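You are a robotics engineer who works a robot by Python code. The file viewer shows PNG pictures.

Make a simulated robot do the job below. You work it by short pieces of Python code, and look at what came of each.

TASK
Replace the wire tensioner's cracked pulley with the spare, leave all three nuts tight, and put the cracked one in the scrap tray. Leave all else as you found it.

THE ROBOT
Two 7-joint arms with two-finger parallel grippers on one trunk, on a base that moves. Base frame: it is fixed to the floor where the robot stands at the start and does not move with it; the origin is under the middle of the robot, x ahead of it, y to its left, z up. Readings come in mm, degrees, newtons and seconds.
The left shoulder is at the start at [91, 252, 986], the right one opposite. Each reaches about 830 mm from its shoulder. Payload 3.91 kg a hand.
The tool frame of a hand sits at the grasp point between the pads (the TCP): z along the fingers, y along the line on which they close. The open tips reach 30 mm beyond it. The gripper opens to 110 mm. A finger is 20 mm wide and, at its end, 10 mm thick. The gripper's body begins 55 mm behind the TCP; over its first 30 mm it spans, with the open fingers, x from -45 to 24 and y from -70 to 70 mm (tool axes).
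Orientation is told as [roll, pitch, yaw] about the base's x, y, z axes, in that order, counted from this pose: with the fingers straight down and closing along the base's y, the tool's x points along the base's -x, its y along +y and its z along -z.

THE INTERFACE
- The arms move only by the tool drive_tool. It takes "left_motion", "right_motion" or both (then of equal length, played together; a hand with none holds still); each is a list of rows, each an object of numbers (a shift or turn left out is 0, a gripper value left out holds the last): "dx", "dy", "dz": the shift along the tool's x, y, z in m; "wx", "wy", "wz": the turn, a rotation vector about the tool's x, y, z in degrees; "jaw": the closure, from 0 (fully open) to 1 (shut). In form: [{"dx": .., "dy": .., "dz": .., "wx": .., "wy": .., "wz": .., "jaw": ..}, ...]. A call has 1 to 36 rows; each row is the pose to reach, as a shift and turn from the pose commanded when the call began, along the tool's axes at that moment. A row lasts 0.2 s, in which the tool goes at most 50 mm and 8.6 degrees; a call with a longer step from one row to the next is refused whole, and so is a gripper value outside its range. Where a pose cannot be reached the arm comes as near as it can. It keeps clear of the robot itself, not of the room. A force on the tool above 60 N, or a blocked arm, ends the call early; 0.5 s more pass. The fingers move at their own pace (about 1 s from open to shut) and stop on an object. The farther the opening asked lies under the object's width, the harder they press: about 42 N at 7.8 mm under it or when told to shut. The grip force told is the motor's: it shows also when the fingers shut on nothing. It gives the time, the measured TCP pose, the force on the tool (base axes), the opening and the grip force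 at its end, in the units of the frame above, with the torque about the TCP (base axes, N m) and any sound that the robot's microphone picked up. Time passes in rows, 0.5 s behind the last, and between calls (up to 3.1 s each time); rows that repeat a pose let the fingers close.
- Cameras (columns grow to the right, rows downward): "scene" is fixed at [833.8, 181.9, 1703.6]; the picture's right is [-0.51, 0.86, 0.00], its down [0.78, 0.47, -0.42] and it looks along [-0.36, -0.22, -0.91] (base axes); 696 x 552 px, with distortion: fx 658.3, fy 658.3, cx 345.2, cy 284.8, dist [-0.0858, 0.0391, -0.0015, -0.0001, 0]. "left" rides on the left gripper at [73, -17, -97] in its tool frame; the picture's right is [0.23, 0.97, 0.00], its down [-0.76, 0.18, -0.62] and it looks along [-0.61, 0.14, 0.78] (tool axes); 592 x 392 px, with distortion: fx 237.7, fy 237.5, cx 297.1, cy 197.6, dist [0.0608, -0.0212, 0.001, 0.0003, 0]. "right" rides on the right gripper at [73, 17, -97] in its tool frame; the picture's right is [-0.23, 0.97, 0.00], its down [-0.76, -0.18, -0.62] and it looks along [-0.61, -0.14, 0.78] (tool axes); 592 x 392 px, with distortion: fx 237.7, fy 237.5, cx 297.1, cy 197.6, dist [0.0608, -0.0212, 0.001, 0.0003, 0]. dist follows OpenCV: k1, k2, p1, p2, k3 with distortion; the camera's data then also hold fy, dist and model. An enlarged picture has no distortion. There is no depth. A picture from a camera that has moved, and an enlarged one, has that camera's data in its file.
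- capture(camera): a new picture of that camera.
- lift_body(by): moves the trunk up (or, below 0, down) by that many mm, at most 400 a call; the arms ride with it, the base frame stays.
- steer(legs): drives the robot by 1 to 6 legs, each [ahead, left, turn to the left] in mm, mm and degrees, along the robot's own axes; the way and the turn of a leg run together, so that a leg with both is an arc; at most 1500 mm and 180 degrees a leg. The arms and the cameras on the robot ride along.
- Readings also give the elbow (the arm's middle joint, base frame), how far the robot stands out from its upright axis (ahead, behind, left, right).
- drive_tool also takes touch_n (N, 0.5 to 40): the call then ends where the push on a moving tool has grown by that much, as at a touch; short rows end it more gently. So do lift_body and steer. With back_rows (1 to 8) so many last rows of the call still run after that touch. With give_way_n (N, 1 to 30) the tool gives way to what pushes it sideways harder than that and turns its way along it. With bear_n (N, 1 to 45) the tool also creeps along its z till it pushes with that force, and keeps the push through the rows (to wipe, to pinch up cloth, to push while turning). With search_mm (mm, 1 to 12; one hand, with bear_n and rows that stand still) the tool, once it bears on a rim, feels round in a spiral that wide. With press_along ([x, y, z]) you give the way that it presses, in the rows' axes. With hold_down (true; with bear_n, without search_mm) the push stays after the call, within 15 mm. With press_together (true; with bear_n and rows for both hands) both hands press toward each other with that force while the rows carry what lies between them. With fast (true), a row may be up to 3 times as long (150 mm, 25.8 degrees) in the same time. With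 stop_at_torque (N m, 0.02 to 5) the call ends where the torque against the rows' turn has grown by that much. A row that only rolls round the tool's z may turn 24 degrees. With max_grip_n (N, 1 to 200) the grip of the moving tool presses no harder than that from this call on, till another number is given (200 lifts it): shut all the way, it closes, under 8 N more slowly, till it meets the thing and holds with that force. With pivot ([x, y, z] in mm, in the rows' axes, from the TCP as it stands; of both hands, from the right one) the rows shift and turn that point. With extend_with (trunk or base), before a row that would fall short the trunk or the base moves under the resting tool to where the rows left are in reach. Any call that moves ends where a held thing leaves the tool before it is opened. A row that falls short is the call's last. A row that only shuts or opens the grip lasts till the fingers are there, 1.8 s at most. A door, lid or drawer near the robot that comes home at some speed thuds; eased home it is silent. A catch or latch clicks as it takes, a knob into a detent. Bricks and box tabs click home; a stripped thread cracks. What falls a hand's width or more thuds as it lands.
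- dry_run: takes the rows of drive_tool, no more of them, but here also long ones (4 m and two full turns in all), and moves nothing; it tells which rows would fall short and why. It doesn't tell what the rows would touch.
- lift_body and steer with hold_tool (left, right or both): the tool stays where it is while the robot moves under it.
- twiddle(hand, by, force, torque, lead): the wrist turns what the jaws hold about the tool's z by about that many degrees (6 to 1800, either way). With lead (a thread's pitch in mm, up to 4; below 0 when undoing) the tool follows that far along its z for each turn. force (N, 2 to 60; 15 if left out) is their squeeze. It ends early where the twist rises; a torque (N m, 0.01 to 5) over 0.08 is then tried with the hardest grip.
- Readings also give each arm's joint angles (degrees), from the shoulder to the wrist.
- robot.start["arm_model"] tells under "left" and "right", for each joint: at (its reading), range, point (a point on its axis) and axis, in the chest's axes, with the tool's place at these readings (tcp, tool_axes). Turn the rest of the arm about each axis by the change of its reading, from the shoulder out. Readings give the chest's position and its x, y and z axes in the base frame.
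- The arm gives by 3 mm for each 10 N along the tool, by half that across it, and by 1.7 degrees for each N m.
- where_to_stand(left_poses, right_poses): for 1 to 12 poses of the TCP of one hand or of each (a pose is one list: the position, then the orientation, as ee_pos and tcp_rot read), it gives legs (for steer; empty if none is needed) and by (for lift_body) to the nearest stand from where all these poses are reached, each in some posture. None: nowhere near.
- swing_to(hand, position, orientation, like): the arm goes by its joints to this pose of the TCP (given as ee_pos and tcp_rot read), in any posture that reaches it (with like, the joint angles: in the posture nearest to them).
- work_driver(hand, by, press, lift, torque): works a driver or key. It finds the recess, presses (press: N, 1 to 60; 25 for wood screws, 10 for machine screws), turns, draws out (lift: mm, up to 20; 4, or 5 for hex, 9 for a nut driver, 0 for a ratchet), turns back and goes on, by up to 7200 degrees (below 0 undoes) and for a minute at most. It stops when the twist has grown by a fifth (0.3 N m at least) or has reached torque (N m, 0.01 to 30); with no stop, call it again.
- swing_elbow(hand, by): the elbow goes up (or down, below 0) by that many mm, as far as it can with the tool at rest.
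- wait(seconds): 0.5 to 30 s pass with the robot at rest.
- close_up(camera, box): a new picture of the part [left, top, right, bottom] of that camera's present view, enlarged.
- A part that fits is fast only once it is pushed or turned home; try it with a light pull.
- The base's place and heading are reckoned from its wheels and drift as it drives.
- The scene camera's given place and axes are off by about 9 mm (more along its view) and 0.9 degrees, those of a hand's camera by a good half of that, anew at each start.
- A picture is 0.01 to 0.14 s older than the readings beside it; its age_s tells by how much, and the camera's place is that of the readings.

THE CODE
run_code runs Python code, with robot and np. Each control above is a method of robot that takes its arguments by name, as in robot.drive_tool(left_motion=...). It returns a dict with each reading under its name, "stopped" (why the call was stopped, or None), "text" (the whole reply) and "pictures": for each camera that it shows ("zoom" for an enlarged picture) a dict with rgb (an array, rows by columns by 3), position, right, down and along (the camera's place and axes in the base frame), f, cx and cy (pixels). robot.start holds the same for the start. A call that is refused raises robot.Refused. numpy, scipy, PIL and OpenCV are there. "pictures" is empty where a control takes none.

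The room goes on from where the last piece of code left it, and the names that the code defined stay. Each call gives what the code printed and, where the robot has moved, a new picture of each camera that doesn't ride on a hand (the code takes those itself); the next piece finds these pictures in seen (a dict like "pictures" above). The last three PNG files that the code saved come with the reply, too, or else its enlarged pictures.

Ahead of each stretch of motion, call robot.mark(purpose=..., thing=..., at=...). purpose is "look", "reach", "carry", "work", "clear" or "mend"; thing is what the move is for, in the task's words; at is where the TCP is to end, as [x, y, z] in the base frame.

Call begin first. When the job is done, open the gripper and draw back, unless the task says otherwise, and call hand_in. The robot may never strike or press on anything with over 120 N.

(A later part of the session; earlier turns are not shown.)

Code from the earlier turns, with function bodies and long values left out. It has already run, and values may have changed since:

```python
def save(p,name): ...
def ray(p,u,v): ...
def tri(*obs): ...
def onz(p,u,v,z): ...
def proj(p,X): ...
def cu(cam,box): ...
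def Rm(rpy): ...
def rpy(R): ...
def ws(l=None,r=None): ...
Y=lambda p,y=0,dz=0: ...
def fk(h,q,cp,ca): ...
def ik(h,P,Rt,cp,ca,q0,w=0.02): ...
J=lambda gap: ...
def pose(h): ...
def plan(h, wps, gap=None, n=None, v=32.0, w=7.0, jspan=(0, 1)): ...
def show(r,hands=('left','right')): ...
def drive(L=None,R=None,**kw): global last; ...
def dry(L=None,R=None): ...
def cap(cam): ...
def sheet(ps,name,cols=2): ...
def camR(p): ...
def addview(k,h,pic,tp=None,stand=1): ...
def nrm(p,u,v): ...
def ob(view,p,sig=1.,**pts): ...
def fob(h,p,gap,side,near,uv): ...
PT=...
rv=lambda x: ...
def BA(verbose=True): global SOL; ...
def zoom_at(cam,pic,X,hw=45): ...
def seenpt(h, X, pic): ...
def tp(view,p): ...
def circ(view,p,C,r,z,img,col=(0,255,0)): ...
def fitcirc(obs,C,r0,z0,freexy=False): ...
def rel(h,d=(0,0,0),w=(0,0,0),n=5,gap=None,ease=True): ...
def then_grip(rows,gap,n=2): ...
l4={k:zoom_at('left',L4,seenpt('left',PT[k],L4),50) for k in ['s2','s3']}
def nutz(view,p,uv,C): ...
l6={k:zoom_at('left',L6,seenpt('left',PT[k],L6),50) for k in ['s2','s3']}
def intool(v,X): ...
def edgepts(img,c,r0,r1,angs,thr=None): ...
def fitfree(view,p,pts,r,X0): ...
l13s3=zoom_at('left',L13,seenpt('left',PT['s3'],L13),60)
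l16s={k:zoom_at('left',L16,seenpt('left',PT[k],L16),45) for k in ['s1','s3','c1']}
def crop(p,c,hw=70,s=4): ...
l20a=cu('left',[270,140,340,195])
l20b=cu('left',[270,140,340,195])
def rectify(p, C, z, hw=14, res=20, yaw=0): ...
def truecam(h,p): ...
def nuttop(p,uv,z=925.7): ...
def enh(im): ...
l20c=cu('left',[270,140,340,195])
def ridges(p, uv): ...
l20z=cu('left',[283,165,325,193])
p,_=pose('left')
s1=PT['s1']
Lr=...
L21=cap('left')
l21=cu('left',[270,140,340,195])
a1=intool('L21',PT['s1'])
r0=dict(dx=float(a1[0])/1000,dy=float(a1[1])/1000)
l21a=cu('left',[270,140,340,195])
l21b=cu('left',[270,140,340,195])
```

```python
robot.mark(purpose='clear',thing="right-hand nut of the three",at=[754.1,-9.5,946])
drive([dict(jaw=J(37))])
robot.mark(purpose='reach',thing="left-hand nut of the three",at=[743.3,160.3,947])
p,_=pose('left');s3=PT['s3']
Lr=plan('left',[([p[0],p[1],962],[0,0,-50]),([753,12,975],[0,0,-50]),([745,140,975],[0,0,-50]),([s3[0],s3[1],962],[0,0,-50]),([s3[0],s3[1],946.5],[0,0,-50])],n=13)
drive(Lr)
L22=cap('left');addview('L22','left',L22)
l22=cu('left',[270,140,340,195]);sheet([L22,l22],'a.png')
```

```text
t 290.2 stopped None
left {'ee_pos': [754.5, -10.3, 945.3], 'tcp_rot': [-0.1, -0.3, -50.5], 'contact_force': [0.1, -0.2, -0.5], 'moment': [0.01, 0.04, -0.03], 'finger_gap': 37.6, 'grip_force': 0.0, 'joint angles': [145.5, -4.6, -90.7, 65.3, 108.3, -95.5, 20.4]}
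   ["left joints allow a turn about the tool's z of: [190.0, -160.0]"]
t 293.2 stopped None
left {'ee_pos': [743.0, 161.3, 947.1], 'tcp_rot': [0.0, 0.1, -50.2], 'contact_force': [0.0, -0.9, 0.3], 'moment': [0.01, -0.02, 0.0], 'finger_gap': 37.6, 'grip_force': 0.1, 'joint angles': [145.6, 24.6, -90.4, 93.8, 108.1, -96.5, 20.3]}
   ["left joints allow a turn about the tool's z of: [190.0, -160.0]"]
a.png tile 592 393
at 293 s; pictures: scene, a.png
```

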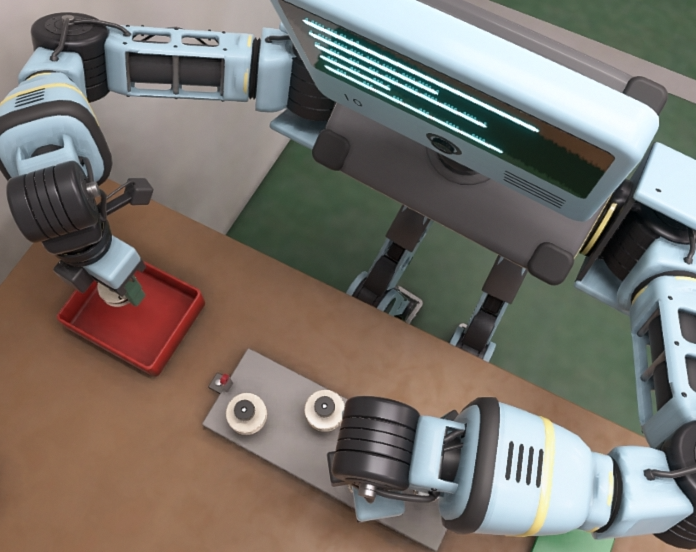

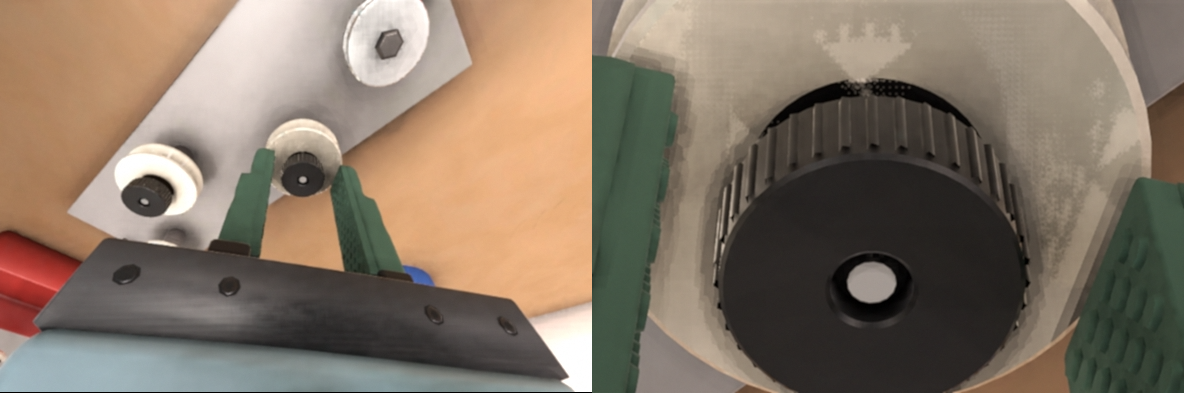

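```python
l22s2=zoom_at('left',L22,seenpt('left',PT['s2']-[0,0,10],L22),60)
ob('L22',l22,s3=(279.5,282));BA(False);a1=intool('L22',PT['s3']);print(a1)
robot.mark(purpose='work',thing="left-hand nut of the three",at=[743.3,160.3,947])
r0=dict(dx=float(a1[0])/1000,dy=float(a1[1])/1000)
drive([dict(r0,jaw=J(31)),dict(r0,jaw=1.0),dict(r0,jaw=1.0)])
l22a=cu('left',[270,140,340,195])
drive([dict(wz=w) for w in (2,4,6,8,10,12,14,16,18,20,22,24,24,24)],stop_at_torque=0.35)
l22b=cu('left',[270,140,340,195]);sheet([l22a,l22b,l22s2],'a.png')
```

```text
[-1.12 -0.73 22.78]
t 294.0 stopped None
left {'ee_pos': [743.5, 160.2, 946.5], 'tcp_rot': [-0.1, 0.2, -50.2], 'contact_force': [-1.7, -1.0, -0.5], 'moment': [-0.01, 0.0, -0.03], 'finger_gap': 23.5, 'grip_force': 41.9, 'joint angles': [145.5, 24.5, -90.4, 93.6, 108.2, -96.5, 20.3]}
   ["left joints allow a turn about the tool's z of: [190.0, -160.0]"]
t 294.9 stopped stopped in row 3 (left hand): the torque grew by the amount asked; the commanded pose is now the measured one
left {'ee_pos': [743.5, 160.1, 946.5], 'tcp_rot': [-0.1, 0.0, -51.1], 'contact_force': [-1.6, 0.2, 0.6], 'moment': [0.04, 0.05, -0.25], 'finger_gap': 23.6, 'grip_force': 42.5, 'joint angles': [145.2, 24.4, -90.0, 93.6, 107.9, -96.8, 19.4]}
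   ["left joints allow a turn about the tool's z of: [190.0, -160.0]", 'stopped in row 3 (left hand): the torque grew by the amount asked; the commanded pose is now the measured one']
a.png tile 592 393
at 295 s; pictures: scene, a.png
```

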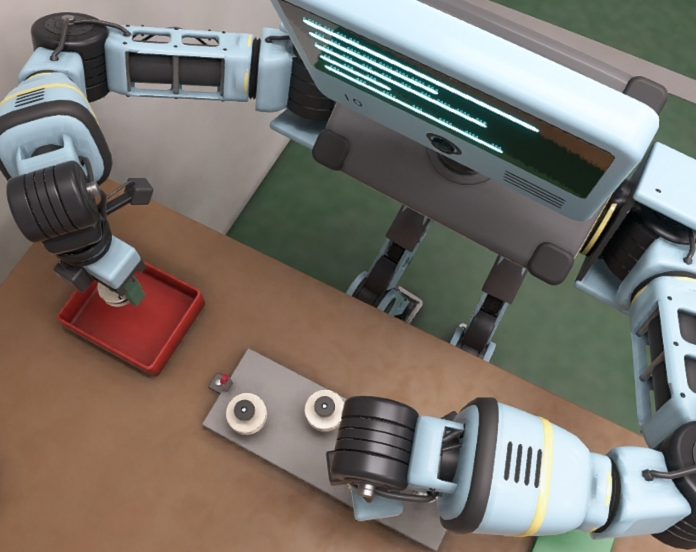

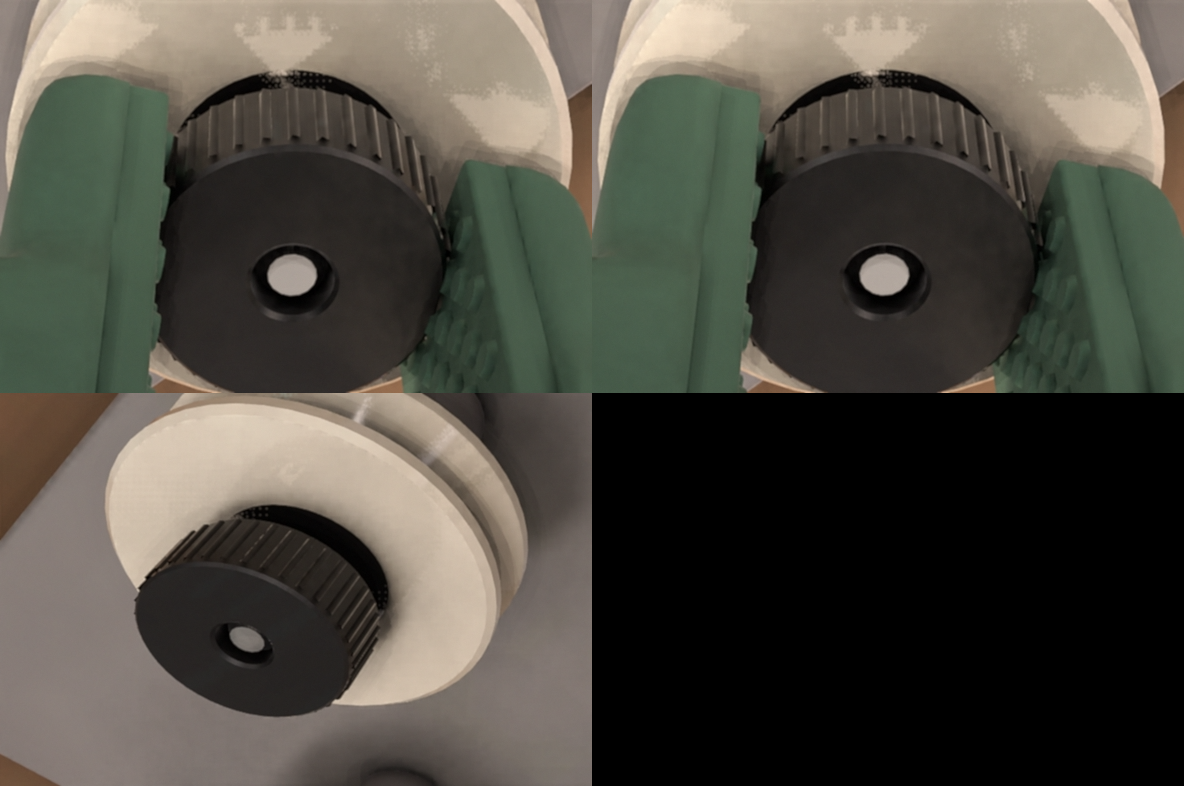

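```python
robot.mark(purpose='clear',thing="left-hand nut of the three",at=[743.5,160,946.5])
drive([dict(jaw=J(42))])
robot.mark(purpose='carry',thing="cracked pulley into the scrap tray",at=[711,-237,886])
p,_=pose('left')
Lr=plan('left',[([p[0],p[1],968],[0,0,-51]),([725,190,1005],[0,0,-42]),([640,300,1035],[0,0,-15])],gap=100,n=11,jspan=(0.3,1))
Rr=plan('right',[([711,-237,902],[0,0,0])],n=11)
drive(Lr,Rr)
drive(R=rel('right',(0,0,27),n=9,ease=False),touch_n=3)
R6=cap('right');save(R6,'a.png')
```

```text
t 295.5 stopped None
left {'ee_pos': [743.6, 160.1, 946.4], 'tcp_rot': [-0.1, 0.3, -50.5], 'contact_force': [-0.1, -0.8, 0.0], 'moment': [0.01, -0.01, 0.02], 'finger_gap': 41.7, 'grip_force': 0.1, 'joint angles': [145.3, 24.4, -90.0, 93.6, 107.9, -96.7, 19.9]}
   ["left joints allow a turn about the tool's z of: [190.0, -160.0]"]
t 298.2 stopped None
left {'ee_pos': [637.9, 299.6, 1035.0], 'tcp_rot': [0.0, -0.5, -15.2], 'contact_force': [-0.4, -0.8, -0.1], 'moment': [-0.03, -0.01, -0.02], 'finger_gap': 99.7, 'grip_force': 0.0, 'joint angles': [160.4, 50.2, -87.2, 114.1, 122.5, -106.1, 54.3]}
right {'ee_pos': [710.6, -238.5, 901.4], 'tcp_rot': [0.0, -0.2, -0.1], 'contact_force': [-0.7, 0.0, -1.3], 'moment': [0.0, 0.01, 0.0], 'finger_gap': 48.4, 'grip_force': 20.2, 'joint angles': [137.4, 60.6, -85.7, 110.6, -80.0, 101.0, -129.1]}
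   ["left joints allow a turn about the tool's z of: [230.0, -120.0]", "right joints allow a turn about the tool's z of: [300.0, -40.0]"]
t 300.2 stopped stopped in row 8 (right hand): the force on the tool changed by as much as was asked; the commanded pose now lies on the row's line, as far along as the tool got
right {'ee_pos': [713.5, -235.7, 883.5], 'tcp_rot': [0.0, -0.2, -0.1], 'contact_force': [1.1, -0.8, 0.6], 'moment': [0.03, 0.0, -0.03], 'finger_gap': 48.4, 'grip_force': 20.9, 'joint angles': [136.5, 60.9, -87.8, 111.3, -81.4, 98.3, -129.0]}
   ["right joints allow a turn about the tool's z of: [300.0, -40.0]", "stopped in row 8 (right hand): the force on the tool changed by as much as was asked; the commanded pose now lies on the row's line, as far along as the tool got"]
at 300 s; pictures: scene, a.png
```

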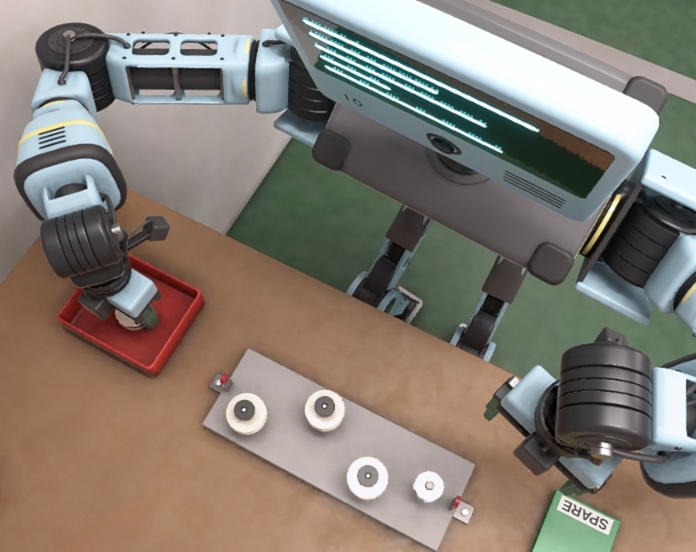

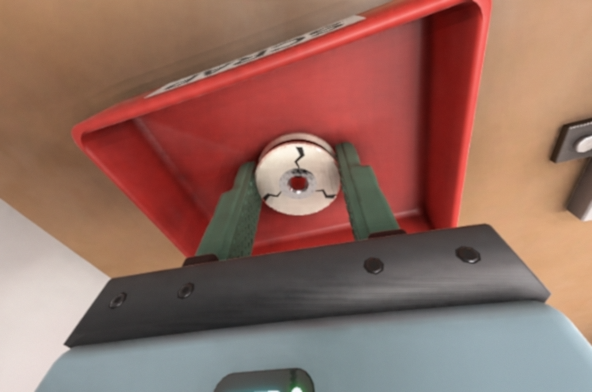

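```python
robot.mark(purpose='clear',thing="cracked pulley in the scrap tray",at=[600,-200,1020])
drive(R=[dict(dz=-0.0005,jaw=J(64))])
p,_=pose('right')
drive(R=plan('right',[([p[0],p[1],925],[0,0,0]),([690,-230,975],[0,0,0]),([600,-200,1020],[0,0,0])],gap=100,n=10,jspan=(0.45,1)))
f1=cu('scene',[190,330,490,552]);f2=cu('scene',[40,225,230,390]);f3=cu('scene',[270,370,390,450])
save(f1,'a.png');save(f2,'b.png');sheet([cap('left'),cap('right')],'c.png')
```

```text
t 300.8 stopped None
right {'ee_pos': [711.8, -238.3, 883.7], 'tcp_rot': [0.0, -0.2, -0.1], 'contact_force': [0.2, 0.7, 0.8], 'moment': [0.05, -0.02, 0.04], 'finger_gap': 63.9, 'grip_force': 0.0, 'joint angles': [136.5, 61.1, -87.8, 111.5, -81.4, 98.4, -129.0]}
   ["right joints allow a turn about the tool's z of: [300.0, -40.0]"]
t 303.2 stopped None
right {'ee_pos': [599.6, -199.2, 1021.8], 'tcp_rot': [-0.2, -0.2, -0.1], 'contact_force': [0.5, 0.6, -0.4], 'moment': [0.02, 0.01, -0.03], 'finger_gap': 99.6, 'grip_force': 0.0, 'joint angles': [154.3, 60.5, -77.8, 122.2, -57.1, 111.9, -110.4]}
   ["right joints allow a turn about the tool's z of: [280.0, -60.0]"]
c.png tile 592 392
at 303 s; pictures: scene, a.png, b.png, c.png
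```

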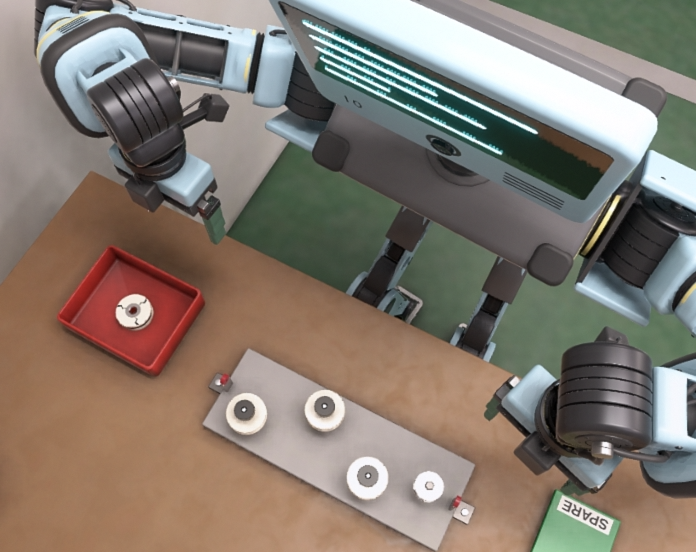

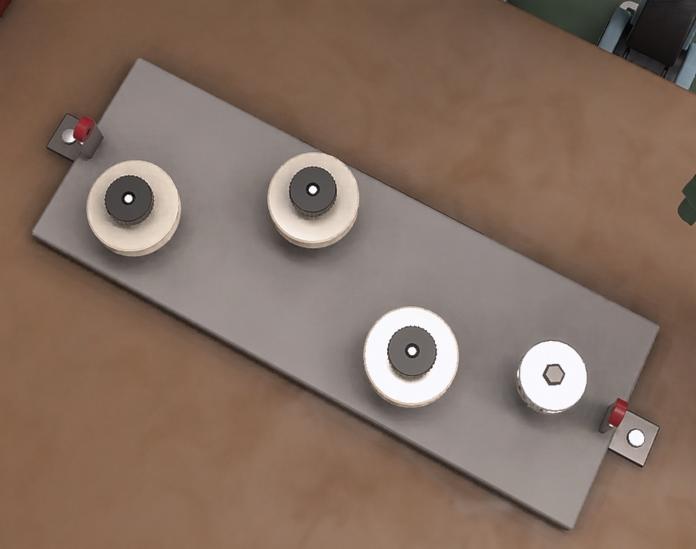

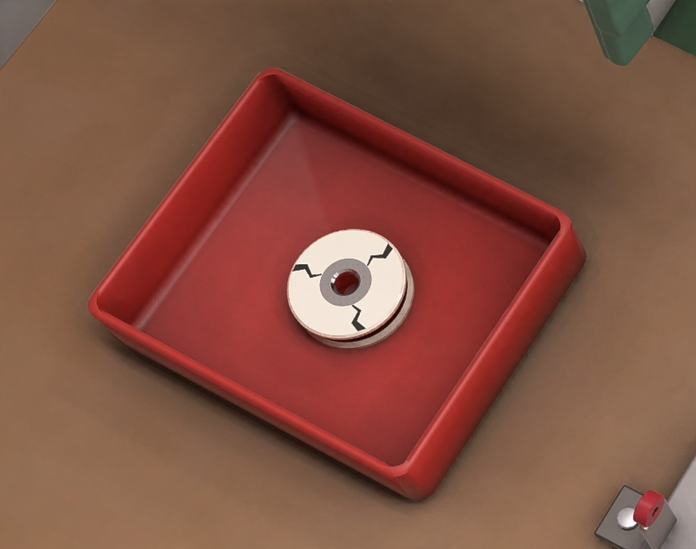

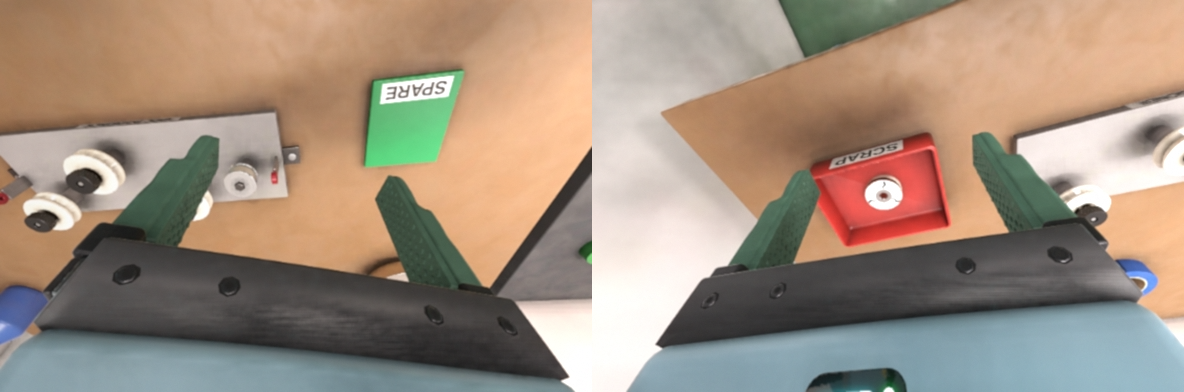

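Request:
hand_in()

```text
Handed in.
```

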